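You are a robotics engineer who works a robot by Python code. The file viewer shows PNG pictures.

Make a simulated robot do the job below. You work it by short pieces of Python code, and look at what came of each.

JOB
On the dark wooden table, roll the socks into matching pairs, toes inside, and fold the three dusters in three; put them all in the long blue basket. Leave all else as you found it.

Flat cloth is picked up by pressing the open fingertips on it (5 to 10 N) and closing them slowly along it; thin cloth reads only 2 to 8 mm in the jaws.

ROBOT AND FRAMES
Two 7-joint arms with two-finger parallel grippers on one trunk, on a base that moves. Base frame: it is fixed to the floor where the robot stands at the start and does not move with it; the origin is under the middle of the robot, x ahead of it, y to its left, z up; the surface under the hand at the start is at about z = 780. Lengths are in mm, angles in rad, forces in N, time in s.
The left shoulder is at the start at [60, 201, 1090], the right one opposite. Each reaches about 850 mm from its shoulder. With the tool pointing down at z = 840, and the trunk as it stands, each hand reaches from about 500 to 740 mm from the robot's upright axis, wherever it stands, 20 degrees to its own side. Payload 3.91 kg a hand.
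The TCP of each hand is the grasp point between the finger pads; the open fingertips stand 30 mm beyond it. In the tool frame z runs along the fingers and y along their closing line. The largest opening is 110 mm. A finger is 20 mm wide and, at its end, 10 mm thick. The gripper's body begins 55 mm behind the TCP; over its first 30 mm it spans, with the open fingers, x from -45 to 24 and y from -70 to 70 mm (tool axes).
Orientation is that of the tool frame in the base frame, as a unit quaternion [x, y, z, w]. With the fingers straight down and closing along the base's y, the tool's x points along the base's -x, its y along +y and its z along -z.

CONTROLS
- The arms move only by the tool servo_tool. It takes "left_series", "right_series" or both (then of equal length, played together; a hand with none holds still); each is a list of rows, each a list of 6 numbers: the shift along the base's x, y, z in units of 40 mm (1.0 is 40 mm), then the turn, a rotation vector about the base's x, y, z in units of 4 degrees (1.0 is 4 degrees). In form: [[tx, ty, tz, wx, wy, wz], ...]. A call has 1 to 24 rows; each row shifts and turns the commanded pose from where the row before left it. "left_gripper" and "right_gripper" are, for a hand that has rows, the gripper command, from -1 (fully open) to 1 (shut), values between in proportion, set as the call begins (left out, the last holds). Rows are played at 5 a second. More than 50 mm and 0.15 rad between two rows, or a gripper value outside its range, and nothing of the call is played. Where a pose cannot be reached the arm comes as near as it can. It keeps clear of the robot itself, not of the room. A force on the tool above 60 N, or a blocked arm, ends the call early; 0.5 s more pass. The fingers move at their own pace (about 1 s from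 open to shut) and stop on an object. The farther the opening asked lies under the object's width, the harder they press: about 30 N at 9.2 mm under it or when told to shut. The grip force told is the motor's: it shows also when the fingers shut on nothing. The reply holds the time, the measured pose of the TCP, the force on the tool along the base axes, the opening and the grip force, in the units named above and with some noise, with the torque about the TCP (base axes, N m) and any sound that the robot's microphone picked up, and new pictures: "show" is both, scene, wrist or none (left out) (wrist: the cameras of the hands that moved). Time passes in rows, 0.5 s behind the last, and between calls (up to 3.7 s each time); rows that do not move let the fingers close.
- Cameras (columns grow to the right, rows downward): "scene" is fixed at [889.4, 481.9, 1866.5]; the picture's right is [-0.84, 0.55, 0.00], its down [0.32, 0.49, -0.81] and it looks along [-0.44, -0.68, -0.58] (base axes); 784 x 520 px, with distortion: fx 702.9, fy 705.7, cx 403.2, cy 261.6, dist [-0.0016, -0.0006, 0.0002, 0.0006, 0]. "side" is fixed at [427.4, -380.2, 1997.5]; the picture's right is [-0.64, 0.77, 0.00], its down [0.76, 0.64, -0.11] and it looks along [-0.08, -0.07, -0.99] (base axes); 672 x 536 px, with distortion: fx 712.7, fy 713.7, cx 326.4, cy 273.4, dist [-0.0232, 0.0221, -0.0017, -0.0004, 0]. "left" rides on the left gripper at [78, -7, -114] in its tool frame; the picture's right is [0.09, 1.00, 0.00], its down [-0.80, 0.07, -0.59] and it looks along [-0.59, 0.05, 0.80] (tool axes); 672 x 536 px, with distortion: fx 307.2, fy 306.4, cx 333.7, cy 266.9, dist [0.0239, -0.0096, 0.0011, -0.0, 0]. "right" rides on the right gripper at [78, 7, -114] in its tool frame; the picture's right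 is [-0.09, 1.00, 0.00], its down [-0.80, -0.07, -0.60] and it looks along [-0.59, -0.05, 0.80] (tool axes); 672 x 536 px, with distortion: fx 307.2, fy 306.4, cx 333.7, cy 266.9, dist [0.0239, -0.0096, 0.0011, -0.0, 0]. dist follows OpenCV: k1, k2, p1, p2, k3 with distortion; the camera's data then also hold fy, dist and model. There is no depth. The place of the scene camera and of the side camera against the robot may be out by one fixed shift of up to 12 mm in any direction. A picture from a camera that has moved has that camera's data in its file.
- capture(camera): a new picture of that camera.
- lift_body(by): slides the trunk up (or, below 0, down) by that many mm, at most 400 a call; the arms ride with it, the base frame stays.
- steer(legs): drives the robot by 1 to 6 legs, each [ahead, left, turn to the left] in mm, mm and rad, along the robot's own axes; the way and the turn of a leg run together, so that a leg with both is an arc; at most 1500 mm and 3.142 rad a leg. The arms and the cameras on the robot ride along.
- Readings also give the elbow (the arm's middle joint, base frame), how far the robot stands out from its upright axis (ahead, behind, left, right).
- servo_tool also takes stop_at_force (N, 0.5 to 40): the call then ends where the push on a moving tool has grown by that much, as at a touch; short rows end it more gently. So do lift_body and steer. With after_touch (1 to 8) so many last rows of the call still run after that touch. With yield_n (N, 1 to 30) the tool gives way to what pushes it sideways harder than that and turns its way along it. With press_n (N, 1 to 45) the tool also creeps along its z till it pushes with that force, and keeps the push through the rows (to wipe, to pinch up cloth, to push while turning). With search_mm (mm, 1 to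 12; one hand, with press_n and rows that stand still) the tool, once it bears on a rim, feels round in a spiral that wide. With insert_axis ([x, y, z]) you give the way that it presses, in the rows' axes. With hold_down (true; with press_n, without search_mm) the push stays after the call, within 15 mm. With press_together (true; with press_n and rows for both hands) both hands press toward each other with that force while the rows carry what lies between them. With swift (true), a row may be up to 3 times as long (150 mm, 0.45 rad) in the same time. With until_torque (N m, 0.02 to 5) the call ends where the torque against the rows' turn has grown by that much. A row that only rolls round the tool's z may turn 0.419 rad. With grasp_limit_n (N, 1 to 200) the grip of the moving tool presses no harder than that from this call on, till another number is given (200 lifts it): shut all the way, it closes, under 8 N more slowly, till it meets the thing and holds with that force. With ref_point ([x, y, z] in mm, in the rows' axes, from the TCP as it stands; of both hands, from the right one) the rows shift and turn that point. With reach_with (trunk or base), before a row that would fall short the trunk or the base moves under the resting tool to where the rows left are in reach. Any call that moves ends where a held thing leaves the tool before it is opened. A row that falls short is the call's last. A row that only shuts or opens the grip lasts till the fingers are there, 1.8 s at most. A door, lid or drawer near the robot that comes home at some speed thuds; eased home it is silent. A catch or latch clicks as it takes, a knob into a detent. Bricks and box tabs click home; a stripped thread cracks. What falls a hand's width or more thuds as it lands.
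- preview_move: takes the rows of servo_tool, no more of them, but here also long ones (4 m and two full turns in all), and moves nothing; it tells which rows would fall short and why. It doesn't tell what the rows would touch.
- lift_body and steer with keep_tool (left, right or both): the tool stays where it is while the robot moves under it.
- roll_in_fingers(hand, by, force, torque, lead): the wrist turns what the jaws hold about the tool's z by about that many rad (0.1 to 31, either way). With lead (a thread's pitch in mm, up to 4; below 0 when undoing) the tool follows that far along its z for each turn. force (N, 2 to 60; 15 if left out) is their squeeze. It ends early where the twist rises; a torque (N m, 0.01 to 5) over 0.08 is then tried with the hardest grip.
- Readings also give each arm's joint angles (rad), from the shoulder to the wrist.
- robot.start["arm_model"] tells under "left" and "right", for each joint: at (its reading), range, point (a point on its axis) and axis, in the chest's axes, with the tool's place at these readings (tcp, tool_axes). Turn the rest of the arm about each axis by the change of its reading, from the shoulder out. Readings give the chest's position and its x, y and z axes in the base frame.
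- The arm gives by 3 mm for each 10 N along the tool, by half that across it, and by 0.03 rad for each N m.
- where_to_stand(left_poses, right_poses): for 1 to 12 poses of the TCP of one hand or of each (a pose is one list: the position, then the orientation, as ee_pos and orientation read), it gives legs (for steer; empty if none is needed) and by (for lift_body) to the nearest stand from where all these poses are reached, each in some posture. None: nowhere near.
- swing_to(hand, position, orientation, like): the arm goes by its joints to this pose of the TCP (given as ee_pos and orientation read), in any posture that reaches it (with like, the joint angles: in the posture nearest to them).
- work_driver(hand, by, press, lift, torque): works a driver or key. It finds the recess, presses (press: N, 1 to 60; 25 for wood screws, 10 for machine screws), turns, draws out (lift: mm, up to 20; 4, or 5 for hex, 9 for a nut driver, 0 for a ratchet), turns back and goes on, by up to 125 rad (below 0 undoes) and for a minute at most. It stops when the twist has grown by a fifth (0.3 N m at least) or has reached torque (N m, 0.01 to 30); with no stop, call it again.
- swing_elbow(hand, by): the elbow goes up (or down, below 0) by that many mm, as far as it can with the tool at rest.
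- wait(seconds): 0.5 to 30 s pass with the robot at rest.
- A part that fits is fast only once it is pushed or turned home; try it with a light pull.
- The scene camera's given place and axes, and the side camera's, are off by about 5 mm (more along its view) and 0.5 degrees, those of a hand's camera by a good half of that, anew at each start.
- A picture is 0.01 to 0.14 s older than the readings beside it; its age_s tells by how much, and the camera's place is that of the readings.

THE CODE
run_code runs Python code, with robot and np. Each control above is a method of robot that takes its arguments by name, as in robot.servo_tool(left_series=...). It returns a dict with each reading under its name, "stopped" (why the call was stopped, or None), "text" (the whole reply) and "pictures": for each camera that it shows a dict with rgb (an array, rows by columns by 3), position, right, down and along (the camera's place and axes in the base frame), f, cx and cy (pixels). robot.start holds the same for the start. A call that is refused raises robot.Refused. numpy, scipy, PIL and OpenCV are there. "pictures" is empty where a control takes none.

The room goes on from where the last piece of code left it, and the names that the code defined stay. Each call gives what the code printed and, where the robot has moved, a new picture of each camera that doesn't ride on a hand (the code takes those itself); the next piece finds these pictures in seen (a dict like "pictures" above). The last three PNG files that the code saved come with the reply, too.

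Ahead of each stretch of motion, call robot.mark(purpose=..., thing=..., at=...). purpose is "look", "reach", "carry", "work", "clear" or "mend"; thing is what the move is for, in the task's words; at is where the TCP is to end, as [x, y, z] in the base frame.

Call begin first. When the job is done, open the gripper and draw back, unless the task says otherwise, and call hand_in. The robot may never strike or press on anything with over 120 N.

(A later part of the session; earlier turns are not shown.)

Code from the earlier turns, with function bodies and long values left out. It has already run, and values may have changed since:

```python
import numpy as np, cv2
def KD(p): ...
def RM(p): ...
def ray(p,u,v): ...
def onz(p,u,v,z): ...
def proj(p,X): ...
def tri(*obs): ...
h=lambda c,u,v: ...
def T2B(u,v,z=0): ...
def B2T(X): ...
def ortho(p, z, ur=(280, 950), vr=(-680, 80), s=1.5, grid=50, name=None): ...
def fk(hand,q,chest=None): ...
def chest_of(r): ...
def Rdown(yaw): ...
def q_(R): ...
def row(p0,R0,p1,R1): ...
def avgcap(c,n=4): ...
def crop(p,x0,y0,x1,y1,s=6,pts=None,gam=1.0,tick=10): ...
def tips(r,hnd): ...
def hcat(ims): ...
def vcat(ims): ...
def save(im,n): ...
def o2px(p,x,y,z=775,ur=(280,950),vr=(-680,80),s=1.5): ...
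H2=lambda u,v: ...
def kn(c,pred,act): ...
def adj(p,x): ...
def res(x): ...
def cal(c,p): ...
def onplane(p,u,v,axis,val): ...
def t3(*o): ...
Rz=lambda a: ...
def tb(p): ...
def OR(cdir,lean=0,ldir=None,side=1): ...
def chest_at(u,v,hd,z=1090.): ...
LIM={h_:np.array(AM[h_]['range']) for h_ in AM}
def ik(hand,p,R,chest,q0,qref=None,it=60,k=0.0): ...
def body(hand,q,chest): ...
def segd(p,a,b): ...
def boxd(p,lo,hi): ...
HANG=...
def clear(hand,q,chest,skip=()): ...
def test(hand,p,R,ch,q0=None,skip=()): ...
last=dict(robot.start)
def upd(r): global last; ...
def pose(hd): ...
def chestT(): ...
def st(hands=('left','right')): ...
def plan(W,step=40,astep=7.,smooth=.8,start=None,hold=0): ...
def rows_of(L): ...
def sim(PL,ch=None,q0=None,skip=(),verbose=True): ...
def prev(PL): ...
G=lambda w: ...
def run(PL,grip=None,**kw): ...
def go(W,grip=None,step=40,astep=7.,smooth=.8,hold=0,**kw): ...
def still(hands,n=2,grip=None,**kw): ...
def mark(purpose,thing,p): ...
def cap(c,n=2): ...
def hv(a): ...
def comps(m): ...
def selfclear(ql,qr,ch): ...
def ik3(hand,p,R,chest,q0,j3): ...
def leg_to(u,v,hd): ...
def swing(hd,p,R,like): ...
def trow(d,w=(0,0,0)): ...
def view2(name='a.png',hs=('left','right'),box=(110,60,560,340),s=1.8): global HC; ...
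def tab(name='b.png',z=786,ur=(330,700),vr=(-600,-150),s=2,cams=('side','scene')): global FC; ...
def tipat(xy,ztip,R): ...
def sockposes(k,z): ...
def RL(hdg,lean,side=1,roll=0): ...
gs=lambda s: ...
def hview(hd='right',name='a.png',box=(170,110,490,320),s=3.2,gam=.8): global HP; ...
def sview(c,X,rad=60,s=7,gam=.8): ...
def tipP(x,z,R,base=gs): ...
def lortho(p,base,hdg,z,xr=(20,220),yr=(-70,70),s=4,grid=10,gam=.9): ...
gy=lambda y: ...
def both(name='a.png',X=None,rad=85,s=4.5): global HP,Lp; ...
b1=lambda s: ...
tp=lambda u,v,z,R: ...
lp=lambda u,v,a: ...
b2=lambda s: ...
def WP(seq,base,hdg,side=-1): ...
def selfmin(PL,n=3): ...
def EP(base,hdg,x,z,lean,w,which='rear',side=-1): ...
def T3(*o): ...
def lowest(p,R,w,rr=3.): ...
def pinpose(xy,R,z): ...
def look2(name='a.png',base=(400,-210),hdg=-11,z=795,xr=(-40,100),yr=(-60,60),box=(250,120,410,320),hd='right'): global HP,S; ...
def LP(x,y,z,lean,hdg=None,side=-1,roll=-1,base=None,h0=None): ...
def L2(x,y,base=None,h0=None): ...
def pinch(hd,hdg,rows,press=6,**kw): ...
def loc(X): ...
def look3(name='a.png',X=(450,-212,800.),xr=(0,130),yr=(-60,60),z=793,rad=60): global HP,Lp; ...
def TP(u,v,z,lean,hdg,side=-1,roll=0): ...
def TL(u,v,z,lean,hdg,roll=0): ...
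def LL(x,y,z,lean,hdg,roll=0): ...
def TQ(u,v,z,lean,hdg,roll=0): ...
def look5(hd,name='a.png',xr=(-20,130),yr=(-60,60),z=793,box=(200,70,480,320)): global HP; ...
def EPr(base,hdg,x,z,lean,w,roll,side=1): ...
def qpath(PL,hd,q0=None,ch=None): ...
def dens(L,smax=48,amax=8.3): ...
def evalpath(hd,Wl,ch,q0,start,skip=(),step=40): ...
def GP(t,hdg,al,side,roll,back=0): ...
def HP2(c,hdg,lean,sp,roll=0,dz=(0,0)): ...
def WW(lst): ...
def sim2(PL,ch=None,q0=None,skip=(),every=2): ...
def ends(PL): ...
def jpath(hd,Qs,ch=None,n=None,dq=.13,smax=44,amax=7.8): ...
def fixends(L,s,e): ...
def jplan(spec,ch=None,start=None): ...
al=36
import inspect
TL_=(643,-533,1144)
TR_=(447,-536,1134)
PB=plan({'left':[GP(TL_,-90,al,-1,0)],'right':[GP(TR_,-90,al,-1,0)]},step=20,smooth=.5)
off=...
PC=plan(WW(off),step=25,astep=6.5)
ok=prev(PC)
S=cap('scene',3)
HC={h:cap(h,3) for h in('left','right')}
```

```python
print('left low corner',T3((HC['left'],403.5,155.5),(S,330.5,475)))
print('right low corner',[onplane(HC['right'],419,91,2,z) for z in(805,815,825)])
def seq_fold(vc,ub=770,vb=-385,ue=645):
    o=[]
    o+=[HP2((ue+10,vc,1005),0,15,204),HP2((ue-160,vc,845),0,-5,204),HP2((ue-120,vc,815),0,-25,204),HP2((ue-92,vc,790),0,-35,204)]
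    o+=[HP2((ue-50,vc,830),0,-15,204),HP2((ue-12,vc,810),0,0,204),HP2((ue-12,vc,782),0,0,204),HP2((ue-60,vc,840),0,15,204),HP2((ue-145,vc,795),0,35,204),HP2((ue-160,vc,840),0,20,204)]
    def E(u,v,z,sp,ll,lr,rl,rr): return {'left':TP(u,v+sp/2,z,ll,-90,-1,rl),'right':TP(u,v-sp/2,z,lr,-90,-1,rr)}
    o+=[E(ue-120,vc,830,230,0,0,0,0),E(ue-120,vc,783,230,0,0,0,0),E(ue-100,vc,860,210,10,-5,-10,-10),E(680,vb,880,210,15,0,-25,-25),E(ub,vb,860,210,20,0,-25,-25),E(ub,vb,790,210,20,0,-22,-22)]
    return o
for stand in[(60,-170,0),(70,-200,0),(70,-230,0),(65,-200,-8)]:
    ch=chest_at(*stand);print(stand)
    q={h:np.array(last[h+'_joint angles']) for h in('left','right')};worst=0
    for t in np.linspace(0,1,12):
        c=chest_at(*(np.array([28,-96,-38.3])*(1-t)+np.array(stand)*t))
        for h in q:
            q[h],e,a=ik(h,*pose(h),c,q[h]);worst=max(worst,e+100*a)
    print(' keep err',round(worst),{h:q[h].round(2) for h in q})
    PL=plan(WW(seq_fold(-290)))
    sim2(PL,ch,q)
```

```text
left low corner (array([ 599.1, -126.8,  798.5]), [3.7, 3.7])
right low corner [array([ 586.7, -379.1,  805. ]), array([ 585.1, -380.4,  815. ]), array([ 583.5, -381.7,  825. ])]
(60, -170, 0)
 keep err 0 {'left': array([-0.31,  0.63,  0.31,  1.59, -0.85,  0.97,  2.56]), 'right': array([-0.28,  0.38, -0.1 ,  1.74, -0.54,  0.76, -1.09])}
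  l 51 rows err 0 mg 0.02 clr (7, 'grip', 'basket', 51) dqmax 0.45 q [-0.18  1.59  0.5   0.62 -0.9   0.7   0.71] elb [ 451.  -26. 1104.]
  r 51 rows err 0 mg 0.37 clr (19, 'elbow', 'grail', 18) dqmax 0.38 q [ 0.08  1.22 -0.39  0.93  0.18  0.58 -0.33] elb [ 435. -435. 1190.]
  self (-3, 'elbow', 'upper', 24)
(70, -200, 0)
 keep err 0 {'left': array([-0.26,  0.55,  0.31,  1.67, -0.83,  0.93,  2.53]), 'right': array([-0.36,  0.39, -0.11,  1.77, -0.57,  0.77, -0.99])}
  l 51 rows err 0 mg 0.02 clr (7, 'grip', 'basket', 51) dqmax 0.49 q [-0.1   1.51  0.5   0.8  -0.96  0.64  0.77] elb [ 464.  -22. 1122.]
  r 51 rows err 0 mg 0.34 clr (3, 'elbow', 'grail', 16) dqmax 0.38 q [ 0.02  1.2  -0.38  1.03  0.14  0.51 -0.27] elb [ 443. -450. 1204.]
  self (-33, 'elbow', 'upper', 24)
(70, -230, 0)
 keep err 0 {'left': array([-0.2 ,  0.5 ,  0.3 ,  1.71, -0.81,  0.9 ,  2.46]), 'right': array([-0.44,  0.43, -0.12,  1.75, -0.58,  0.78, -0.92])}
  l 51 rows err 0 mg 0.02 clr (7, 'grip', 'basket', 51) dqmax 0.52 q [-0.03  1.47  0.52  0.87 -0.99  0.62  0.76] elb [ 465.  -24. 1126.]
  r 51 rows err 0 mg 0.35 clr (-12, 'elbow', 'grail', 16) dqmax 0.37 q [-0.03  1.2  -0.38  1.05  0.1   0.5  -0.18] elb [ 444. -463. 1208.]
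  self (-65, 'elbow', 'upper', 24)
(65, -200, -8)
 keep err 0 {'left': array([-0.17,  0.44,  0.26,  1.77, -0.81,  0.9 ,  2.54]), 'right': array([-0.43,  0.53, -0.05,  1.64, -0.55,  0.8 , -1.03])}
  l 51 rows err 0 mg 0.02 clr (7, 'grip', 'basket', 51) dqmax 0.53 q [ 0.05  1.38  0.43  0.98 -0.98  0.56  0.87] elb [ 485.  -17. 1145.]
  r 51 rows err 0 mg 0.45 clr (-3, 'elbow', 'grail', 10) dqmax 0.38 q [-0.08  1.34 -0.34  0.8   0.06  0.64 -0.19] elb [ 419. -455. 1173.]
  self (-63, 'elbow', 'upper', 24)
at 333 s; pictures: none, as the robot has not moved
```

```python
def seq_fold(vc,ub=770,vb=-395,ue=640,sp=211):
    o=[]
    o+=[HP2((ue+10,vc,1022),0,15,sp),HP2((ue-167,vc,850),0,0,sp),HP2((ue-125,vc,820),0,-12,sp),HP2((ue-95,vc,790),0,-20,sp)]
    o+=[HP2((ue-50,vc,820),0,-10,sp),HP2((ue-12,vc,810),0,0,sp),HP2((ue-12,vc,782),0,0,sp),HP2((ue-60,vc,840),0,12,sp),HP2((ue-150,vc,795),0,25,sp),HP2((ue-160,vc,840),0,15,sp)]
    def E(u,v,z,sp,ll,lr,rl,rr): return {'left':TP(u,v+sp/2,z,ll,-90,-1,rl),'right':TP(u,v-sp/2,z,lr,-90,-1,rr)}
    o+=[E(ue-125,vc,830,240,0,0,0,0),E(ue-125,vc,783,240,0,0,0,0),E(ue-100,vc,860,220,10,-5,-10,-10),E(680,vb,880,220,15,0,-25,-25),E(ub,vb,860,220,20,0,-25,-25),E(ub,vb,790,220,20,0,-20,-20)]
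    return o
def trysteer(stand):
    q={h:np.array(last[h+'_joint angles']) for h in('left','right')};worst=0;c00=chestT();h0=np.degrees(np.arctan2(c00[1][1,0],c00[1][0,0]))
    for t in np.linspace(0,1,12):
        c=chest_at(*(np.array([c00[0][0],c00[0][1],h0])*(1-t)+np.array(stand)*t))
        for h in q:
            q[h],e,a=ik(h,*pose(h),c,q[h]);worst=max(worst,e+100*a)
    return q,worst
def simw(lst,ch,q,start=None):
    cur=start or {h:pose(h) for h in q}
    for k,w in enumerate(lst):
        PL=plan(WW([w]),start=cur,smooth=0);cl={h:(1e9,) for h in q};sm=(1e9,);er=0;dq=0
        for i in range(len(PL['left'])):
            for h in q:
                qn,e,a=ik(h,*PL[h][i],ch,q[h]);dq=max(dq,np.abs(qn-q[h]).max());q={**q,h:qn};er=max(er,e+100*a);cl[h]=min(cl[h],clear(h,q[h],ch))
            sm=min(sm,selfclear(q['left'],q['right'],ch))
        print(k,'e',round(er),'dq',round(dq,2),'self',sm,*[(q[h].round(1).tolist(),fk(h,q[h],ch)[2][3].round().tolist(),cl[h]) for h in q]);cur=w
    return q
for stand,vc in[((60,-170,0),-200),((70,-200,0),-220)]:
    q,w=trysteer(stand);print(stand,w);simw(seq_fold(vc),chest_at(*stand),q)
```

```text
(60, -170, 0) 0.00015513598289728376
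0 e 0 dq 0.13 self (54, 'cam', 'grip') ([-0.2, 0.8, 0.3, 1.3, -0.7, 1.1, 2.3], [347.0, 83.0, 1334.0], (70, 'grip', 'yellow')) ([-0.3, 0.7, -0.0, 1.4, -0.4, 1.0, -1.2], [317.0, -410.0, 1361.0], (70, 'grip', 'orange'))
1 e 0 dq 0.11 self (63, 'cam', 'grip') ([-0.1, 0.8, 0.2, 1.9, -0.8, 0.7, 2.6], [363.0, 80.0, 1319.0], (70, 'grip', 'yellow')) ([-0.3, 0.7, -0.1, 2.0, -0.5, 0.6, -1.0], [335.0, -401.0, 1348.0], (70, 'grip', 'orange'))
2 e 0 dq 0.19 self (63, 'cam', 'grip') ([-0.0, 1.0, 0.3, 1.6, -0.7, 1.0, 2.3], [410.0, 84.0, 1254.0], (110, 'grip', 'basket')) ([-0.1, 0.9, -0.0, 1.6, -0.4, 0.9, -1.1], [390.0, -407.0, 1288.0], (55, 'elbow', 'gbr'))
3 e 0 dq 0.16 self (63, 'cam', 'grip') ([-0.0, 1.2, 0.3, 1.2, -0.6, 1.2, 2.2], [437.0, 71.0, 1196.0], (52, 'grip', 'basket')) ([-0.1, 1.1, -0.0, 1.3, -0.3, 1.1, -1.2], [425.0, -400.0, 1231.0], (52, 'elbow', 'grail'))
4 e 0 dq 0.04 self (63, 'cam', 'grip') ([-0.0, 1.2, 0.3, 1.2, -0.7, 1.1, 2.2], [428.0, 70.0, 1222.0], (52, 'grip', 'basket')) ([-0.1, 1.1, -0.0, 1.3, -0.4, 1.0, -1.2], [413.0, -399.0, 1254.0], (52, 'grip', 'basket'))
5 e 0 dq 0.1 self (63, 'cam', 'grip') ([-0.0, 1.2, 0.3, 1.3, -0.7, 1.0, 2.2], [428.0, 65.0, 1223.0], (58, 'grip', 'basket')) ([-0.1, 1.1, -0.0, 1.3, -0.4, 0.8, -1.2], [414.0, -394.0, 1254.0], (56, 'elbow', 'grail'))
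6 e 0 dq 0.06 self (63, 'cam', 'grip') ([-0.0, 1.2, 0.2, 1.2, -0.8, 0.9, 2.2], [435.0, 61.0, 1206.0], (31, 'grip', 'basket')) ([-0.1, 1.1, -0.0, 1.3, -0.4, 0.8, -1.2], [423.0, -391.0, 1236.0], (31, 'grip', 'basket'))
7 e 0 dq 0.24 self (63, 'cam', 'grip') ([-0.2, 0.9, 0.1, 1.7, -0.9, 0.6, 2.6], [384.0, 58.0, 1298.0], (31, 'grip', 'basket')) ([-0.3, 0.9, -0.2, 1.7, -0.6, 0.4, -1.0], [364.0, -382.0, 1322.0], (31, 'grip', 'basket'))
8 e 0 dq 0.51 self (-85, 'elbow', 'elbow') ([-1.0, 1.3, -0.8, 2.1, -0.7, -0.3, 3.0], [280.0, -194.0, 1282.0], (69, 'grip', 'table')) ([-0.8, 1.1, -0.8, 2.2, -0.5, -0.4, -0.6], [330.0, -209.0, 1298.0], (69, 'grip', 'table'))
9 e 0 dq 0.35 self (-85, 'elbow', 'elbow') ([-0.6, 0.8, -0.3, 2.1, -1.0, 0.3, 2.9], [324.0, -18.0, 1354.0], (69, 'grip', 'table')) ([-0.6, 0.8, -0.4, 2.2, -0.8, 0.1, -0.6], [319.0, -337.0, 1361.0], (69, 'grip', 'table'))
10 e 0 dq 0.16 self (63, 'cam', 'grip') ([0.1, 0.9, 0.4, 1.8, -1.0, 0.8, 1.0], [390.0, 116.0, 1273.0], (128, 'grip', 'table')) ([-0.4, 0.9, -0.4, 1.8, -0.1, 0.5, 0.2], [355.0, -348.0, 1331.0], (127, 'elbow', 'grail'))
11 e 0 dq 0.06 self (100, 'grip', 'grip') ([0.1, 1.0, 0.3, 1.7, -1.1, 0.8, 1.1], [410.0, 106.0, 1245.0], (86, 'grip', 'table')) ([-0.4, 1.0, -0.4, 1.8, -0.0, 0.4, 0.2], [382.0, -341.0, 1300.0], (86, 'grip', 'table'))
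12 e 0 dq 0.08 self (100, 'grip', 'grip') ([0.1, 0.8, 0.4, 1.9, -1.0, 0.6, 1.0], [365.0, 143.0, 1293.0], (86, 'grip', 'table')) ([-0.4, 0.8, -0.4, 1.9, -0.0, 0.4, 0.1], [333.0, -370.0, 1352.0], (86, 'grip', 'table'))
13 e 0 dq 0.14 self (108, 'grip', 'grip') ([-0.3, 1.2, 0.4, 1.2, -1.1, 0.6, 1.3], [422.0, -6.0, 1234.0], (113, 'grip', 'basket')) ([0.1, 0.8, -0.2, 1.5, -0.1, 0.4, -0.2], [355.0, -477.0, 1307.0], (-8, 'fore', 'grail'))
14 e 0 dq 0.19 self (108, 'grip', 'grip') ([-0.2, 1.5, 0.6, 0.8, -1.0, 0.7, 0.9], [448.0, -13.0, 1150.0], (48, 'wristj', 'yellow')) ([0.1, 1.0, -0.2, 1.0, -0.1, 0.6, -0.2], [408.0, -465.0, 1237.0], (-13, 'elbow', 'grail'))
15 e 0 dq 0.13 self (117, 'grip', 'grip') ([-0.2, 1.6, 0.6, 0.5, -1.0, 0.8, 0.7], [451.0, -31.0, 1089.0], (8, 'grip', 'basket')) ([0.2, 1.2, -0.2, 0.9, -0.1, 0.7, -0.2], [431.0, -462.0, 1180.0], (-9, 'elbow', 'grail'))
(70, -200, 0) 0.00015513598289728376
0 e 0 dq 0.18 self (54, 'cam', 'grip') ([-0.1, 0.7, 0.3, 1.4, -0.7, 1.1, 2.3], [348.0, 60.0, 1341.0], (70, 'grip', 'yellow')) ([-0.3, 0.6, -0.1, 1.4, -0.4, 0.9, -1.1], [322.0, -436.0, 1366.0], (64, 'elbow', 'rwall'))
1 e 0 dq 0.1 self (63, 'cam', 'grip') ([-0.1, 0.8, 0.2, 2.0, -0.8, 0.7, 2.6], [366.0, 55.0, 1325.0], (70, 'grip', 'yellow')) ([-0.3, 0.7, -0.1, 2.0, -0.5, 0.5, -0.9], [343.0, -423.0, 1351.0], (70, 'grip', 'orange'))
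2 e 0 dq 0.19 self (63, 'cam', 'grip') ([-0.0, 1.0, 0.3, 1.6, -0.7, 1.0, 2.3], [415.0, 60.0, 1261.0], (110, 'grip', 'basket')) ([-0.1, 0.9, -0.0, 1.6, -0.4, 0.9, -1.1], [398.0, -431.0, 1292.0], (33, 'elbow', 'grail'))
3 e 0 dq 0.16 self (63, 'cam', 'grip') ([0.0, 1.2, 0.3, 1.3, -0.6, 1.2, 2.2], [443.0, 49.0, 1204.0], (52, 'grip', 'basket')) ([-0.1, 1.1, -0.0, 1.3, -0.3, 1.1, -1.2], [433.0, -425.0, 1235.0], (28, 'elbow', 'grail'))
4 e 0 dq 0.04 self (63, 'cam', 'grip') ([-0.0, 1.1, 0.3, 1.3, -0.7, 1.1, 2.2], [433.0, 48.0, 1230.0], (52, 'grip', 'basket')) ([-0.1, 1.1, -0.0, 1.3, -0.4, 1.0, -1.2], [420.0, -424.0, 1259.0], (30, 'elbow', 'grail'))
5 e 0 dq 0.09 self (63, 'cam', 'grip') ([-0.0, 1.1, 0.3, 1.3, -0.7, 0.9, 2.2], [433.0, 42.0, 1232.0], (58, 'grip', 'basket')) ([-0.1, 1.1, -0.0, 1.4, -0.4, 0.8, -1.1], [421.0, -419.0, 1259.0], (31, 'elbow', 'grail'))
6 e 0 dq 0.06 self (63, 'cam', 'grip') ([-0.0, 1.2, 0.2, 1.3, -0.8, 0.9, 2.3], [441.0, 38.0, 1215.0], (31, 'grip', 'basket')) ([-0.1, 1.1, -0.1, 1.3, -0.4, 0.8, -1.1], [431.0, -415.0, 1241.0], (31, 'grip', 'basket'))
7 e 0 dq 0.24 self (63, 'cam', 'grip') ([-0.2, 0.9, 0.1, 1.7, -0.9, 0.6, 2.6], [388.0, 32.0, 1305.0], (31, 'grip', 'basket')) ([-0.3, 0.9, -0.2, 1.8, -0.6, 0.4, -0.9], [371.0, -403.0, 1326.0], (31, 'grip', 'basket'))
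8 e 0 dq 0.53 self (-96, 'elbow', 'upper') ([-1.1, 1.3, -0.8, 2.2, -0.7, -0.4, 3.0], [285.0, -231.0, 1278.0], (69, 'grip', 'table')) ([-0.9, 1.2, -0.8, 2.2, -0.5, -0.4, -0.6], [330.0, -223.0, 1296.0], (69, 'grip', 'table'))
9 e 0 dq 0.36 self (-96, 'elbow', 'upper') ([-0.6, 0.8, -0.3, 2.1, -1.0, 0.2, 2.9], [327.0, -51.0, 1358.0], (69, 'grip', 'table')) ([-0.6, 0.8, -0.5, 2.2, -0.8, 0.1, -0.5], [323.0, -352.0, 1363.0], (69, 'grip', 'table'))
10 e 0 dq 0.16 self (63, 'cam', 'grip') ([0.1, 0.9, 0.4, 1.8, -1.0, 0.8, 1.0], [394.0, 93.0, 1279.0], (128, 'grip', 'table')) ([-0.4, 0.9, -0.4, 1.8, -0.0, 0.5, 0.2], [361.0, -370.0, 1334.0], (108, 'elbow', 'grail'))
11 e 0 dq 0.06 self (100, 'grip', 'grip') ([0.1, 1.0, 0.3, 1.8, -1.1, 0.7, 1.1], [415.0, 82.0, 1251.0], (86, 'grip', 'table')) ([-0.4, 1.0, -0.4, 1.8, -0.0, 0.4, 0.2], [389.0, -363.0, 1303.0], (86, 'grip', 'table'))
12 e 0 dq 0.08 self (100, 'grip', 'grip') ([0.2, 0.8, 0.4, 1.9, -1.0, 0.6, 1.0], [368.0, 119.0, 1299.0], (86, 'grip', 'table')) ([-0.4, 0.8, -0.4, 1.9, -0.0, 0.4, 0.2], [339.0, -392.0, 1355.0], (86, 'grip', 'table'))
13 e 0 dq 0.12 self (108, 'grip', 'grip') ([-0.2, 1.1, 0.4, 1.3, -1.2, 0.6, 1.3], [427.0, -13.0, 1249.0], (113, 'grip', 'basket')) ([0.0, 0.8, -0.3, 1.6, -0.1, 0.3, -0.2], [364.0, -487.0, 1317.0], (-16, 'fore', 'grail'))
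14 e 0 dq 0.17 self (108, 'grip', 'grip') ([-0.1, 1.4, 0.5, 0.9, -1.0, 0.7, 0.9], [457.0, -11.0, 1167.0], (48, 'wristj', 'yellow')) ([0.1, 1.0, -0.3, 1.1, -0.1, 0.5, -0.2], [416.0, -478.0, 1251.0], (-23, 'elbow', 'grail'))
15 e 0 dq 0.1 self (117, 'grip', 'grip') ([-0.1, 1.5, 0.6, 0.7, -1.0, 0.7, 0.7], [465.0, -24.0, 1109.0], (8, 'grip', 'basket')) ([0.1, 1.2, -0.2, 1.0, -0.1, 0.6, -0.2], [441.0, -476.0, 1196.0], (-23, 'elbow', 'grail'))
at 333 s; pictures: none, as the robot has not moved
```

```python
def trysteer(stand):
    q={h:np.array(last[h+'_joint angles']) for h in('left','right')};worst=0;c00=chestT();h0=np.degrees(np.arctan2(c00[1][1,0],c00[1][0,0]))
    for t in np.linspace(0,1,12):
        c=chest_at(*(np.array([c00[0][0],c00[0][1],h0,c00[0][2]])*(1-t)+np.array(stand)*t))
        for h in q:
            q[h],e,a=ik(h,*pose(h),c,q[h]);worst=max(worst,e+100*a)
    return q,worst
def E2(u,v,z,sp,ll,lr,rl,rr): return {'left':TP(u,v+sp/2,z,ll,-90,-1,rl),'right':TP(u,v-sp/2,z,lr,-90,-1,rr)}
def seq_fold(vc,ub=755,vb=-380,ue=645,sp=211):
    o=[]
    o+=[HP2((ue+10,vc,1022),0,15,sp),HP2((ue-167,vc,850),0,0,sp),HP2((ue-125,vc,820),0,-12,sp),HP2((ue-95,vc,790),0,-20,sp)]
    o+=[HP2((ue-50,vc,820),0,-10,sp),HP2((ue-12,vc,810),0,0,sp),HP2((ue-12,vc,782),0,0,sp),HP2((ue-60,vc,840),0,8,sp),HP2((ue-150,vc,795),0,15,sp),HP2((ue-170,vc,830),0,5,sp)]
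    E=E2
    o+=[E(ue-125,vc,830,240,0,0,0,0),E(ue-125,vc,783,240,0,0,0,0),E(ue-100,vc,860,220,10,0,-10,-10),E(680,vb,880,220,15,5,-20,-20),E(ub,vb,860,220,20,5,-20,-20),E(ub,vb,790,220,20,5,-15,-15)]
    return o
def simq(lst,ch,q,start=None):
    cur=start or {h:pose(h) for h in q};PL=plan(WW(lst),start=cur);cl={h:(1e9,) for h in q};sm=(1e9,);er=0;dq=0;q6=9;mg=9
    for i in range(len(PL['left'])):
        for h in q:
            qn,e,a=ik(h,*PL[h][i],ch,q[h]);dq=max(dq,np.abs(qn-q[h]).max());q={**q,h:qn};er=max(er,e+100*a);q6=min(q6,abs(qn[5]));mg=min(mg,np.minimum(qn-LIM[h][:,0],LIM[h][:,1]-qn).min())
            if i%2==0:cl[h]=min(cl[h],clear(h,q[h],ch,skip=('basket',))+(i,))
        if i%2==0:sm=min(sm,selfclear(q['left'],q['right'],ch)+(i,))
    print('  e',round(er),'dq',round(dq,2),'q6',round(q6,2),'mg',round(mg,2),'self',sm,cl);return q
import time;t0=time.time()
for stand in[(60,-150,0,1090),(60,-150,0,1000),(60,-150,0,930),(60,-120,-10,1000),(50,-100,-15,1000),(60,-170,0,980),(40,-130,-10,960)]:
    q,w=trysteer(stand);print(stand,round(w));simq(seq_fold(-215),chest_at(*stand),q)
print(time.time()-t0)
```

```text
(60, -150, 0, 1090) 0
  e 0 dq 0.22 q6 0.09 mg 0.02 self (54, 'cam', 'grip', 0) {'left': (49, 'wristj', 'yellow', 46), 'right': (41, 'wristj', 'orange', 46)}
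(60, -150, 0, 1000) 0
  e 0 dq 0.2 q6 0.4 mg 0.2 self (54, 'cam', 'grip', 0) {'left': (49, 'wristj', 'yellow', 46), 'right': (41, 'wristj', 'orange', 46)}
(60, -150, 0, 930) 0
  e 0 dq 0.2 q6 0.64 mg 0.34 self (54, 'cam', 'grip', 0) {'left': (49, 'wristj', 'yellow', 46), 'right': (41, 'wristj', 'orange', 46)}
(60, -120, -10, 1000) 0
  e 0 dq 0.23 q6 0.46 mg 0.08 self (54, 'cam', 'grip', 0) {'left': (49, 'wristj', 'yellow', 46), 'right': (41, 'wristj', 'orange', 46)}
(50, -100, -15, 1000) 0
  e 91 dq 0.38 q6 0.51 mg 0.02 self (54, 'cam', 'grip', 0) {'left': (49, 'wristj', 'yellow', 46), 'right': (41, 'wristj', 'orange', 46)}
(60, -170, 0, 980) 0
  e 0 dq 0.2 q6 0.47 mg 0.28 self (54, 'cam', 'grip', 0) {'left': (49, 'wristj', 'yellow', 46), 'right': (38, 'elbow', 'grail', 44)}
(40, -130, -10, 960) 0
  e 0 dq 0.28 q6 0.61 mg 0.14 self (54, 'cam', 'grip', 0) {'left': (49, 'wristj', 'yellow', 46), 'right': (41, 'wristj', 'orange', 46)}
4.330578088760376
at 333 s; pictures: none, as the robot has not moved
```

```python
S=cap('scene',3);D_=cap('side',3)
save(hcat([crop(S,150,140,240,440,3,tick=20),crop(D_,0,270,220,536,3.3,tick=20)]),'a.png')
def toe(c,hdg,lean,sp,rl,rr,dz=(0,0)):
    a=HP2(c,hdg,lean,sp,rl,dz);b=HP2(c,hdg,lean,sp,rr,dz);return {'left':a['left'],'right':b['right']}
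def seq_pick(v0,rl,rr,rl2,rr2,al=36,vc=-215):
    o=[E2(745,-380,870,250,20,5,-20,-20),toe((660,(v0-380)/2,950),-30,45,220,rl2,rr2),toe((690,v0,1060),0,95,205,(rl+rl2)/2,(rr+rr2)/2),toe((735,v0,1113),0,90+al,200,rl,rr),toe((773,v0,1139),0,90+al,200,rl,rr)]
    o+=[toe((710,v0,1135),0,108,200,rl,rr),toe((635,v0,1120),0,76,204,rl2,rr2),toe((580,(v0+vc)/2,1085),0,42,208,rl2,rr2),toe((600,vc,1045),0,20,210,0,0),HP2((655,vc,1022),0,15,211)]
    return o
HB=dict(HANG)
for stand in[(60,-160,0,960),(60,-160,0,1000),(60,-170,0,930)]:
    q,w=trysteer(stand);ch=chest_at(*stand);print(stand);sf=seq_fold(-215);q=simq(sf,ch,q)
    for nm,v0,r in(('yellow',-152,(0,0,10,-10)),('yellow',-152,(0,0,0,0)),('orange',-428,(25,25,25,10)),('orange',-428,(25,25,25,25))):
        HANG.pop(nm);print(nm,r);qq=simq(seq_pick(v0,*r),ch,q,sf[-1]);print('   ',{h:qq[h].round(1) for h in qq});HANG.update(HB)
```

```text
(60, -160, 0, 960)
  e 0 dq 0.19 q6 0.54 mg 0.3 self (54, 'cam', 'grip', 0) {'left': (49, 'wristj', 'yellow', 46), 'right': (41, 'wristj', 'orange', 46)}
yellow (0, 0, 10, -10)
  e 27 dq 0.59 q6 0.03 mg 0.02 self (-33, 'elbow', 'elbow', 26) {'left': (68, 'grip', 'table', 0), 'right': (39, 'grip', 'rwall', 2)}
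    {'left': array([-0.9,  0.9, -1. ,  1. ,  0.3,  1.4,  1.7]), 'right': array([-0.9,  0.9, -1.4,  1.1, -2.5, -1.4,  1.3])}
yellow (0, 0, 0, 0)
  e 260 dq 0.69 q6 0.07 mg 0.02 self (14, 'cam', 'wristj', 26) {'left': (68, 'grip', 'table', 0), 'right': (39, 'grip', 'rwall', 2)}
    {'left': array([ 0. ,  1.1,  1.5,  1. , -1.6,  1.9,  2.4]), 'right': array([-0.9,  1. , -1.6,  1.1, -2.3, -1.5,  1.2])}
orange (25, 25, 25, 10)
  e 54 dq 0.95 q6 0.05 mg 0.02 self (15, 'elbow', 'upper', 24) {'left': (45, 'wristj', 'yellow', 4), 'right': (-5, 'cam', 'rwall', 34)}
    {'left': array([-0.8,  0.8, -0.8,  1. ,  0.2,  1.4,  1.8]), 'right': array([-0.3,  0.6,  0. ,  1.1, -0.4,  1.3, -1.3])}
orange (25, 25, 25, 25)
  e 0 dq 0.56 q6 0.02 mg 0.03 self (20, 'cam', 'wristj', 26) {'left': (45, 'wristj', 'yellow', 4), 'right': (32, 'cam', 'rwall', 22)}
    {'left': array([-0.8,  0.8, -0.8,  1. ,  0.2,  1.4,  1.8]), 'right': array([-0.7,  0.7, -0.7,  1.1,  0.1,  1.3, -1.5])}
(60, -160, 0, 1000)
  e 0 dq 0.2 q6 0.4 mg 0.22 self (54, 'cam', 'grip', 0) {'left': (49, 'wristj', 'yellow', 46), 'right': (40, 'elbow', 'grail', 44)}
yellow (0, 0, 10, -10)
  e 0 dq 0.43 q6 0.01 mg 0.07 self (-49, 'upper', 'elbow', 20) {'left': (68, 'grip', 'table', 0), 'right': (39, 'grip', 'rwall', 2)}
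    {'left': array([-0.9,  0.9, -1.1,  1.1,  0.4,  1.3,  1.6]), 'right': array([-0.9,  1.1, -1.6,  1.2, -2.3, -1.4,  1.2])}
yellow (0, 0, 0, 0)
  e 0 dq 0.65 q6 0.03 mg 0.02 self (-99, 'upper', 'elbow', 32) {'left': (68, 'grip', 'table', 0), 'right': (39, 'grip', 'rwall', 2)}
    {'left': array([-0.8,  0.8, -0.7,  1.1,  0.1,  1.2,  1.8]), 'right': array([-0.6,  0.6, -0.6,  1.2, -0. ,  1.2, -1.5])}
orange (25, 25, 25, 10)
  e 0 dq 0.43 q6 0.0 mg 0.22 self (-86, 'fore', 'elbow', 32) {'left': (45, 'wristj', 'yellow', 4), 'right': (-5, 'cam', 'rwall', 34)}
    {'left': array([-0.9,  0.9, -0.9,  1.1,  0.2,  1.2,  1.7]), 'right': array([-0.8,  1.3, -1.9,  1.2, -2. , -1.6,  1.1])}
orange (25, 25, 25, 25)
  e 1 dq 0.48 q6 0.07 mg 0.02 self (-50, 'fore', 'elbow', 34) {'left': (45, 'wristj', 'yellow', 4), 'right': (32, 'cam', 'rwall', 22)}
    {'left': array([-0.9,  0.9, -0.9,  1.1,  0.2,  1.2,  1.7]), 'right': array([-0.9,  1.2, -1.8,  1.2, -2. , -1.5,  1.1])}
(60, -170, 0, 930)
  e 0 dq 0.19 q6 0.65 mg 0.38 self (54, 'cam', 'grip', 0) {'left': (49, 'wristj', 'yellow', 46), 'right': (41, 'wristj', 'orange', 46)}
yellow (0, 0, 10, -10)
  e 14 dq 0.54 q6 0.0 mg 0.02 self (-10, 'elbow', 'elbow', 26) {'left': (68, 'grip', 'table', 0), 'right': (39, 'grip', 'rwall', 2)}
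    {'left': array([-0.9,  0.9, -1. ,  0.9,  0.3,  1.5,  1.7]), 'right': array([-0.9,  0.9, -1.4,  1. , -2.5, -1.5,  1.3])}
yellow (0, 0, 0, 0)
  e 238 dq 0.89 q6 0.16 mg 0.02 self (13, 'cam', 'wristj', 26) {'left': (58, 'elbow', 'table', 26), 'right': (39, 'grip', 'rwall', 2)}
    {'left': array([-0. ,  1.1,  1.5,  0.9, -1.6,  1.9,  2.3]), 'right': array([-0.6,  0.7, -0.6,  1. ,  0. ,  1.4, -1.5])}
orange (25, 25, 25, 10)
  e 38 dq 0.79 q6 0.01 mg 0.02 self (20, 'cam', 'wristj', 26) {'left': (45, 'wristj', 'yellow', 4), 'right': (-5, 'cam', 'rwall', 34)}
    {'left': array([-0.8,  0.8, -0.8,  0.9,  0.1,  1.4,  1.8]), 'right': array([-0.6,  0.6, -0.6,  1. , -0. ,  1.4, -1.5])}
orange (25, 25, 25, 25)
  e 0 dq 0.46 q6 0.0 mg 0.06 self (20, 'cam', 'wristj', 26) {'left': (45, 'wristj', 'yellow', 4), 'right': (32, 'cam', 'rwall', 22)}
    {'left': array([-0.8,  0.8, -0.8,  0.9,  0.1,  1.4,  1.8]), 'right': array([-0.6,  0.7, -0.6,  1. ,  0. ,  1.4, -1.5])}
at 333 s; pictures: a.png
```

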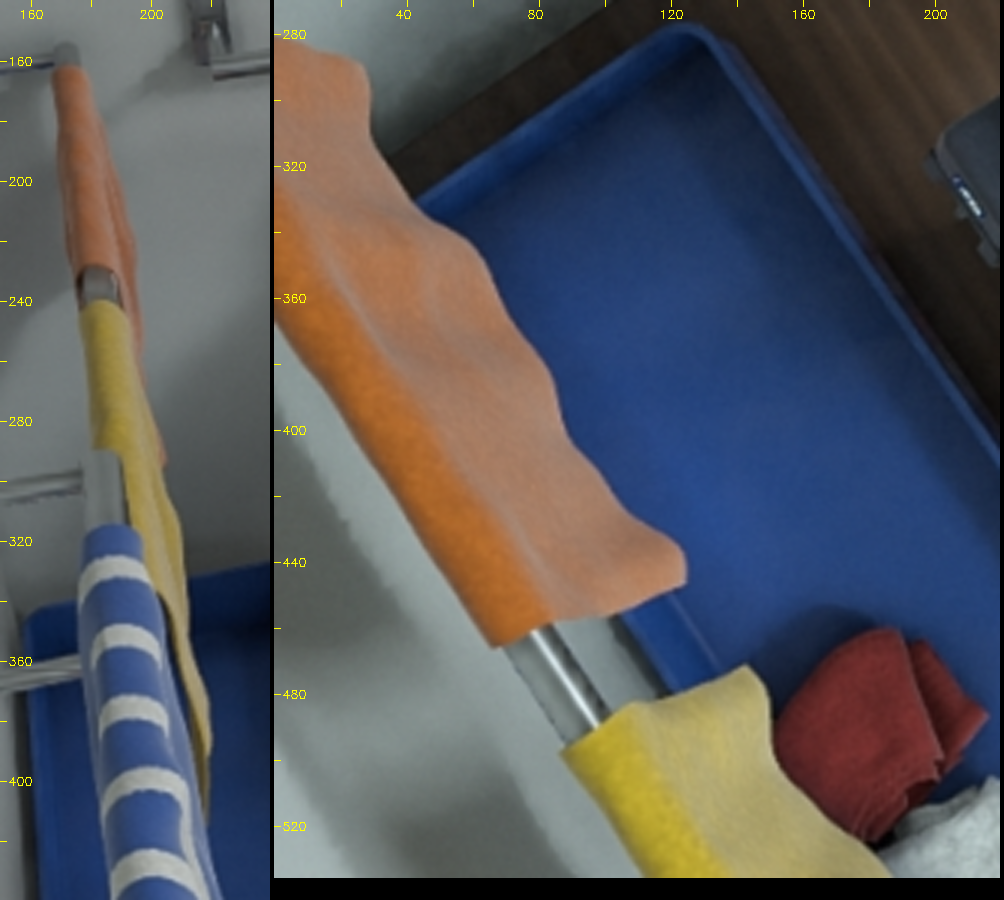

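```python
lg=leg_to(60,-160,0);print(lg)
mark('carry','grey duster',pose('right')[0])
upd(robot.steer(legs=[lg],keep_tool='both'));st()
if not last['stopped']:
    upd(robot.lift_body(by=-120,keep_tool='both'));st()
print(last['text'][-420:])
```

```text
[55.937883380325346, -51.54237268921529, 0.6669272584608222]
l p [ 579.1 -148.9 1068.1] z [ 0.37  0.   -0.93] y [-0.93  0.   -0.37] w 1.9 gf 30.3 F [-0.1  0.1 -0.1] q [-0.354, 0.628, 0.291, 1.585, -0.834, 0.977, 2.576] elb [ 307.   69. 1371.] (145, 'grip', 'yellow')
r p [ 578.7 -350.5 1067.9] z [ 0.37 -0.   -0.93] y [-0.93  0.   -0.37] w 1.9 gf 29.9 F [-0.1  0.3 -0.8] q [-0.248, 0.36, -0.084, 1.758, -0.539, 0.756, -1.115] elb [ 235. -443. 1398.] (73, 'elbow', 'rwall')
t 338.9 stopped None chest [  63. -161. 1090.] []
l p [ 579.  -149.6 1069.2] z [ 0.37  0.   -0.93] y [-0.93  0.   -0.37] w 1.9 gf 30.2 F [-0.2  0.   0. ] q [-0.403, 0.548, 0.358, 1.321, -0.724, 1.292, 2.41] elb [ 283.   74. 1266.] (146, 'grip', 'yellow')
r p [ 578.8 -350.9 1069.2] z [ 0.38 -0.   -0.93] y [-0.93  0.   -0.38] w 1.9 gf 29.9 F [ 0.3  0.1 -0.6] q [-0.304, 0.267, -0.026, 1.496, -0.464, 1.122, -1.208] elb [ 205. -449. 1287.] (67, 'elbow', 'rwall')
t 341.4 stopped None chest [  62. -161.  972.] []
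06]
right_grip_width: 1.9
right_finger_force: 29.9
right_joint angles: [-0.304, 0.267, -0.026, 1.496, -0.464, 1.122, -1.208]
right_elbow: [86.0, -486.0, 1287.0]
trunk travel left (down, up): [-414.0, 176.0]
robot x, y, heading: [20.1, -170.0, -0.256]
stands out: [550.0, 290.0, 310.0, 360.0]
chest position: [20.1, -171.7, 971.5]
chest axes: [[0.9678, -0.2516, -0.0018], [0.2516, 0.9678, 0.0004], [0.0017, -0.0009, 1.0]]
at 341 s; pictures: scene, side
```

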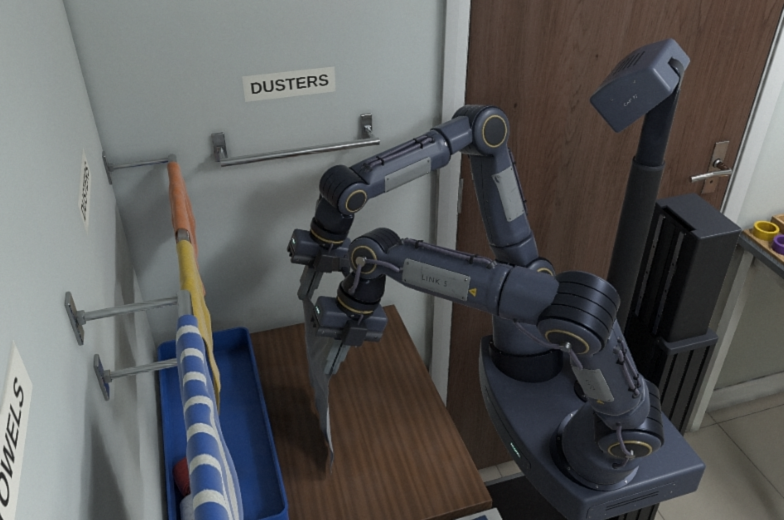

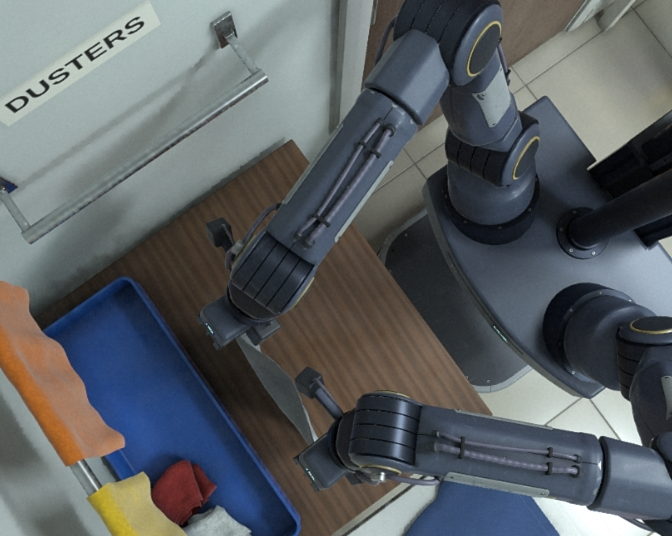

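```python
q0={h:np.array(last[h+'_joint angles']) for h in('left','right')}
for ue,vc in((590,-245),(620,-235)):
    print(ue,vc);simw(seq_fold(vc,ue=ue),chestT(),q0)
```

```text
590 -245
0 e 0 dq 0.06 self (53, 'cam', 'grip') ([-0.4, 0.6, 0.4, 1.2, -0.7, 1.4, 2.3], [308.0, 70.0, 1252.0], (120, 'grip', 'yellow')) ([-0.3, 0.4, -0.0, 1.4, -0.4, 1.2, -1.3], [241.0, -438.0, 1278.0], (67, 'elbow', 'rwall'))
1 e 0 dq 0.13 self (63, 'cam', 'grip') ([-0.3, 0.6, 0.4, 1.9, -0.6, 1.0, 2.6], [295.0, 86.0, 1258.0], (120, 'grip', 'yellow')) ([-0.2, 0.3, -0.1, 2.1, -0.4, 0.9, -1.1], [207.0, -455.0, 1285.0], (60, 'elbow', 'rwall'))
2 e 0 dq 0.15 self (63, 'cam', 'grip') ([-0.2, 0.8, 0.4, 1.7, -0.5, 1.2, 2.4], [356.0, 75.0, 1212.0], (111, 'grip', 'table')) ([-0.2, 0.5, -0.1, 1.8, -0.3, 1.1, -1.3], [293.0, -436.0, 1253.0], (54, 'elbow', 'grail'))
3 e 0 dq 0.12 self (63, 'cam', 'grip') ([-0.2, 1.0, 0.3, 1.4, -0.5, 1.3, 2.3], [397.0, 63.0, 1166.0], (71, 'grip', 'table')) ([-0.1, 0.7, -0.1, 1.6, -0.3, 1.2, -1.3], [349.0, -425.0, 1213.0], (41, 'elbow', 'grail'))
4 e 0 dq 0.04 self (63, 'cam', 'grip') ([-0.2, 0.9, 0.3, 1.4, -0.5, 1.3, 2.3], [383.0, 62.0, 1184.0], (71, 'grip', 'table')) ([-0.1, 0.7, -0.1, 1.5, -0.3, 1.1, -1.3], [334.0, -425.0, 1227.0], (41, 'elbow', 'grail'))
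5 e 0 dq 0.1 self (63, 'cam', 'grip') ([-0.2, 0.9, 0.3, 1.4, -0.6, 1.1, 2.4], [382.0, 57.0, 1187.0], (81, 'grip', 'basket')) ([-0.1, 0.7, -0.1, 1.6, -0.4, 1.0, -1.3], [335.0, -423.0, 1226.0], (43, 'elbow', 'grail'))
6 e 0 dq 0.07 self (63, 'cam', 'grip') ([-0.2, 1.0, 0.3, 1.4, -0.6, 1.0, 2.4], [391.0, 53.0, 1175.0], (62, 'grip', 'basket')) ([-0.1, 0.7, -0.1, 1.6, -0.4, 0.9, -1.3], [348.0, -421.0, 1215.0], (44, 'elbow', 'grail'))
7 e 0 dq 0.15 self (63, 'cam', 'grip') ([-0.3, 0.7, 0.3, 1.7, -0.7, 0.9, 2.5], [331.0, 68.0, 1236.0], (62, 'grip', 'basket')) ([-0.2, 0.5, -0.1, 1.9, -0.4, 0.8, -1.2], [268.0, -434.0, 1267.0], (44, 'elbow', 'grail'))
8 e 0 dq 0.18 self (63, 'cam', 'grip') ([-0.6, 0.6, 0.0, 2.1, -0.9, 0.6, 3.0], [286.0, 30.0, 1267.0], (83, 'grip', 'table')) ([-0.4, 0.4, -0.3, 2.3, -0.8, 0.4, -0.8], [230.0, -426.0, 1285.0], (75, 'elbow', 'grail'))
9 e 0 dq 0.18 self (63, 'cam', 'grip') ([-0.5, 0.6, 0.2, 2.0, -0.6, 0.8, 2.7], [282.0, 65.0, 1268.0], (83, 'grip', 'table')) ([-0.3, 0.3, -0.2, 2.2, -0.5, 0.7, -1.1], [205.0, -450.0, 1287.0], (65, 'elbow', 'rwall'))
10 e 0 dq 0.13 self (63, 'cam', 'grip') ([-0.1, 0.7, 0.6, 1.8, -0.8, 1.0, 1.1], [337.0, 113.0, 1221.0], (129, 'grip', 'table')) ([-0.4, 0.4, -0.4, 2.0, -0.3, 0.8, 0.2], [246.0, -413.0, 1282.0], (65, 'elbow', 'rwall'))
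11 e 0 dq 0.08 self (100, 'grip', 'grip') ([-0.1, 0.8, 0.5, 1.9, -0.9, 0.9, 1.1], [360.0, 103.0, 1203.0], (86, 'grip', 'table')) ([-0.4, 0.5, -0.4, 2.0, -0.2, 0.6, 0.2], [281.0, -402.0, 1267.0], (86, 'grip', 'table'))
12 e 0 dq 0.07 self (100, 'grip', 'grip') ([-0.0, 0.6, 0.6, 1.9, -0.8, 0.8, 1.1], [306.0, 138.0, 1238.0], (86, 'grip', 'table')) ([-0.5, 0.3, -0.5, 2.0, -0.3, 0.7, 0.3], [217.0, -416.0, 1291.0], (86, 'grip', 'table'))
13 e 0 dq 0.17 self (98, 'grip', 'grip') ([-0.3, 1.1, 0.5, 1.1, -0.9, 1.0, 1.0], [406.0, 24.0, 1153.0], (106, 'wristj', 'yellow')) ([-0.1, 0.6, -0.4, 1.4, -0.2, 0.8, -0.1], [321.0, -432.0, 1235.0], (42, 'elbow', 'grail'))
14 e 0 dq 0.21 self (98, 'grip', 'grip') ([-0.2, 1.3, 0.6, 0.7, -0.8, 1.0, 0.7], [435.0, 4.0, 1092.0], (41, 'wristj', 'yellow')) ([-0.0, 0.9, -0.3, 1.0, -0.1, 0.9, -0.2], [382.0, -426.0, 1177.0], (36, 'wristj', 'orange'))
15 e 0 dq 0.07 self (108, 'grip', 'grip') ([-0.2, 1.4, 0.6, 0.6, -0.8, 1.0, 0.6], [448.0, -6.0, 1046.0], (11, 'grip', 'basket')) ([0.0, 1.0, -0.3, 0.9, -0.1, 0.9, -0.1], [410.0, -424.0, 1136.0], (28, 'grip', 'basket'))
620 -235
0 e 0 dq 0.13 self (53, 'cam', 'grip') ([-0.3, 0.7, 0.4, 1.1, -0.7, 1.4, 2.3], [325.0, 65.0, 1240.0], (90, 'grip', 'yellow')) ([-0.3, 0.5, -0.0, 1.2, -0.4, 1.3, -1.3], [270.0, -426.0, 1268.0], (67, 'elbow', 'rwall'))
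1 e 0 dq 0.14 self (63, 'cam', 'grip') ([-0.3, 0.6, 0.4, 1.9, -0.6, 1.0, 2.5], [305.0, 90.0, 1251.0], (90, 'grip', 'yellow')) ([-0.2, 0.3, -0.1, 2.0, -0.4, 0.9, -1.1], [233.0, -446.0, 1279.0], (69, 'elbow', 'rwall'))
2 e 0 dq 0.16 self (63, 'cam', 'grip') ([-0.2, 0.8, 0.4, 1.6, -0.5, 1.2, 2.4], [366.0, 77.0, 1202.0], (111, 'grip', 'table')) ([-0.2, 0.6, -0.1, 1.7, -0.3, 1.1, -1.3], [314.0, -428.0, 1241.0], (48, 'elbow', 'grail'))
3 e 0 dq 0.13 self (63, 'cam', 'grip') ([-0.1, 1.0, 0.3, 1.3, -0.5, 1.4, 2.3], [405.0, 63.0, 1154.0], (70, 'grip', 'basket')) ([-0.1, 0.8, -0.1, 1.5, -0.3, 1.3, -1.3], [367.0, -416.0, 1197.0], (44, 'elbow', 'grail'))
4 e 0 dq 0.03 self (63, 'cam', 'grip') ([-0.2, 1.0, 0.3, 1.3, -0.5, 1.3, 2.3], [394.0, 60.0, 1171.0], (69, 'grip', 'basket')) ([-0.1, 0.8, -0.1, 1.4, -0.3, 1.2, -1.3], [353.0, -416.0, 1211.0], (48, 'elbow', 'grail'))
5 e 0 dq 0.1 self (63, 'cam', 'grip') ([-0.2, 1.0, 0.3, 1.3, -0.6, 1.1, 2.3], [393.0, 57.0, 1173.0], (65, 'grip', 'basket')) ([-0.1, 0.8, -0.1, 1.4, -0.4, 1.0, -1.3], [354.0, -415.0, 1210.0], (48, 'elbow', 'grail'))
6 e 0 dq 0.06 self (63, 'cam', 'grip') ([-0.2, 1.0, 0.3, 1.3, -0.6, 1.1, 2.3], [401.0, 54.0, 1161.0], (41, 'grip', 'basket')) ([-0.1, 0.8, -0.1, 1.4, -0.4, 0.9, -1.3], [365.0, -413.0, 1199.0], (41, 'grip', 'basket'))
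7 e 0 dq 0.17 self (63, 'cam', 'grip') ([-0.3, 0.7, 0.3, 1.6, -0.7, 1.0, 2.5], [343.0, 70.0, 1225.0], (41, 'grip', 'basket')) ([-0.2, 0.5, -0.1, 1.7, -0.4, 0.8, -1.2], [290.0, -426.0, 1257.0], (41, 'grip', 'basket'))
8 e 0 dq 0.19 self (63, 'cam', 'grip') ([-0.5, 0.6, 0.1, 2.0, -1.0, 0.6, 2.9], [305.0, 49.0, 1255.0], (83, 'grip', 'table')) ([-0.4, 0.4, -0.3, 2.2, -0.7, 0.4, -0.8], [250.0, -417.0, 1279.0], (64, 'elbow', 'grail'))
9 e 0 dq 0.18 self (63, 'cam', 'grip') ([-0.3, 0.6, 0.3, 2.0, -0.7, 0.9, 2.6], [299.0, 79.0, 1256.0], (83, 'grip', 'table')) ([-0.3, 0.3, -0.1, 2.1, -0.5, 0.7, -1.1], [230.0, -441.0, 1282.0], (74, 'elbow', 'rwall'))
10 e 0 dq 0.13 self (63, 'cam', 'grip') ([-0.0, 0.7, 0.6, 1.8, -0.8, 1.1, 1.0], [352.0, 125.0, 1204.0], (129, 'grip', 'table')) ([-0.4, 0.5, -0.4, 1.9, -0.2, 0.8, 0.2], [267.0, -397.0, 1274.0], (74, 'elbow', 'rwall'))
11 e 0 dq 0.07 self (100, 'grip', 'grip') ([-0.0, 0.8, 0.6, 1.8, -0.9, 1.0, 1.1], [372.0, 117.0, 1186.0], (86, 'grip', 'table')) ([-0.4, 0.6, -0.4, 1.9, -0.2, 0.7, 0.2], [299.0, -388.0, 1258.0], (86, 'grip', 'table'))
12 e 0 dq 0.07 self (100, 'grip', 'grip') ([0.1, 0.6, 0.7, 1.8, -0.8, 0.9, 1.0], [322.0, 150.0, 1220.0], (86, 'grip', 'table')) ([-0.5, 0.4, -0.5, 1.9, -0.3, 0.7, 0.3], [241.0, -399.0, 1286.0], (86, 'grip', 'table'))
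13 e 0 dq 0.15 self (98, 'grip', 'grip') ([-0.2, 1.1, 0.6, 1.1, -1.0, 1.0, 1.0], [410.0, 29.0, 1147.0], (106, 'wristj', 'yellow')) ([-0.1, 0.6, -0.4, 1.4, -0.2, 0.8, -0.1], [322.0, -429.0, 1235.0], (44, 'elbow', 'grail'))
14 e 0 dq 0.21 self (98, 'grip', 'grip') ([-0.2, 1.3, 0.7, 0.7, -0.9, 1.0, 0.8], [437.0, 7.0, 1087.0], (41, 'wristj', 'yellow')) ([-0.1, 0.9, -0.4, 1.0, -0.1, 0.9, -0.2], [382.0, -423.0, 1177.0], (36, 'wristj', 'orange'))
15 e 0 dq 0.07 self (108, 'grip', 'grip') ([-0.2, 1.4, 0.7, 0.6, -0.9, 1.0, 0.7], [449.0, -3.0, 1042.0], (11, 'grip', 'basket')) ([-0.0, 1.0, -0.4, 0.9, -0.1, 0.9, -0.2], [410.0, -421.0, 1136.0], (28, 'grip', 'basket'))
at 341 s; pictures: none, as the robot has not moved
```

```python
vc=-238
W=[HP2((640,vc,1036),0,12,211),HP2((632,vc,1014),0,12,211),HP2((460,vc,852),0,5,211)]
PL=plan(WW(W),step=[22,14,18]);sim2(PL)
mark('work','grey duster',PL['right'][-1][0])
run(PL);st()
view2('a.png',box=(0,0,672,400),s=1.1);tab('b.png',z=782,ur=(400,700),vr=(-420,-60),s=2)
```

```text
l 19 rows err 0 mg 0.38 clr (77, 'grip', 'yellow', 4) dqmax 0.14 q [-0.3   0.58  0.34  1.89 -0.66  0.95  2.62] elb [ 297.   87. 1256.]
  r 19 rows err 0 mg 0.61 clr (66, 'elbow', 'rwall', 18) dqmax 0.15 q [-0.24  0.31 -0.08  2.05 -0.47  0.81 -1.09] elb [ 221. -449. 1283.]
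  self (53, 'cam', 'grip', 0)
l p [ 456.6 -130.8  880.4] z [ 0.09 -0.   -1.  ] y [-1.    0.   -0.09] w 1.9 gf 30.6 F [ 0.  -0.4  0.1] q [-0.298, 0.565, 0.339, 1.909, -0.661, 0.937, 2.615] elb [ 294.   88. 1257.] (150, 'grip', 'table')
r p [ 456.9 -342.2  881. ] z [ 0.09 -0.   -1.  ] y [-1.    0.   -0.09] w 1.9 gf 29.8 F [ 0.2  0.4 -0.3] q [-0.239, 0.309, -0.063, 2.051, -0.476, 0.815, -1.072] elb [ 220. -450. 1282.] (66, 'elbow', 'rwall')
t 346.1 stopped None chest [  62. -161.  971.] []
at 346 s; pictures: scene, side, a.png, b.png
```

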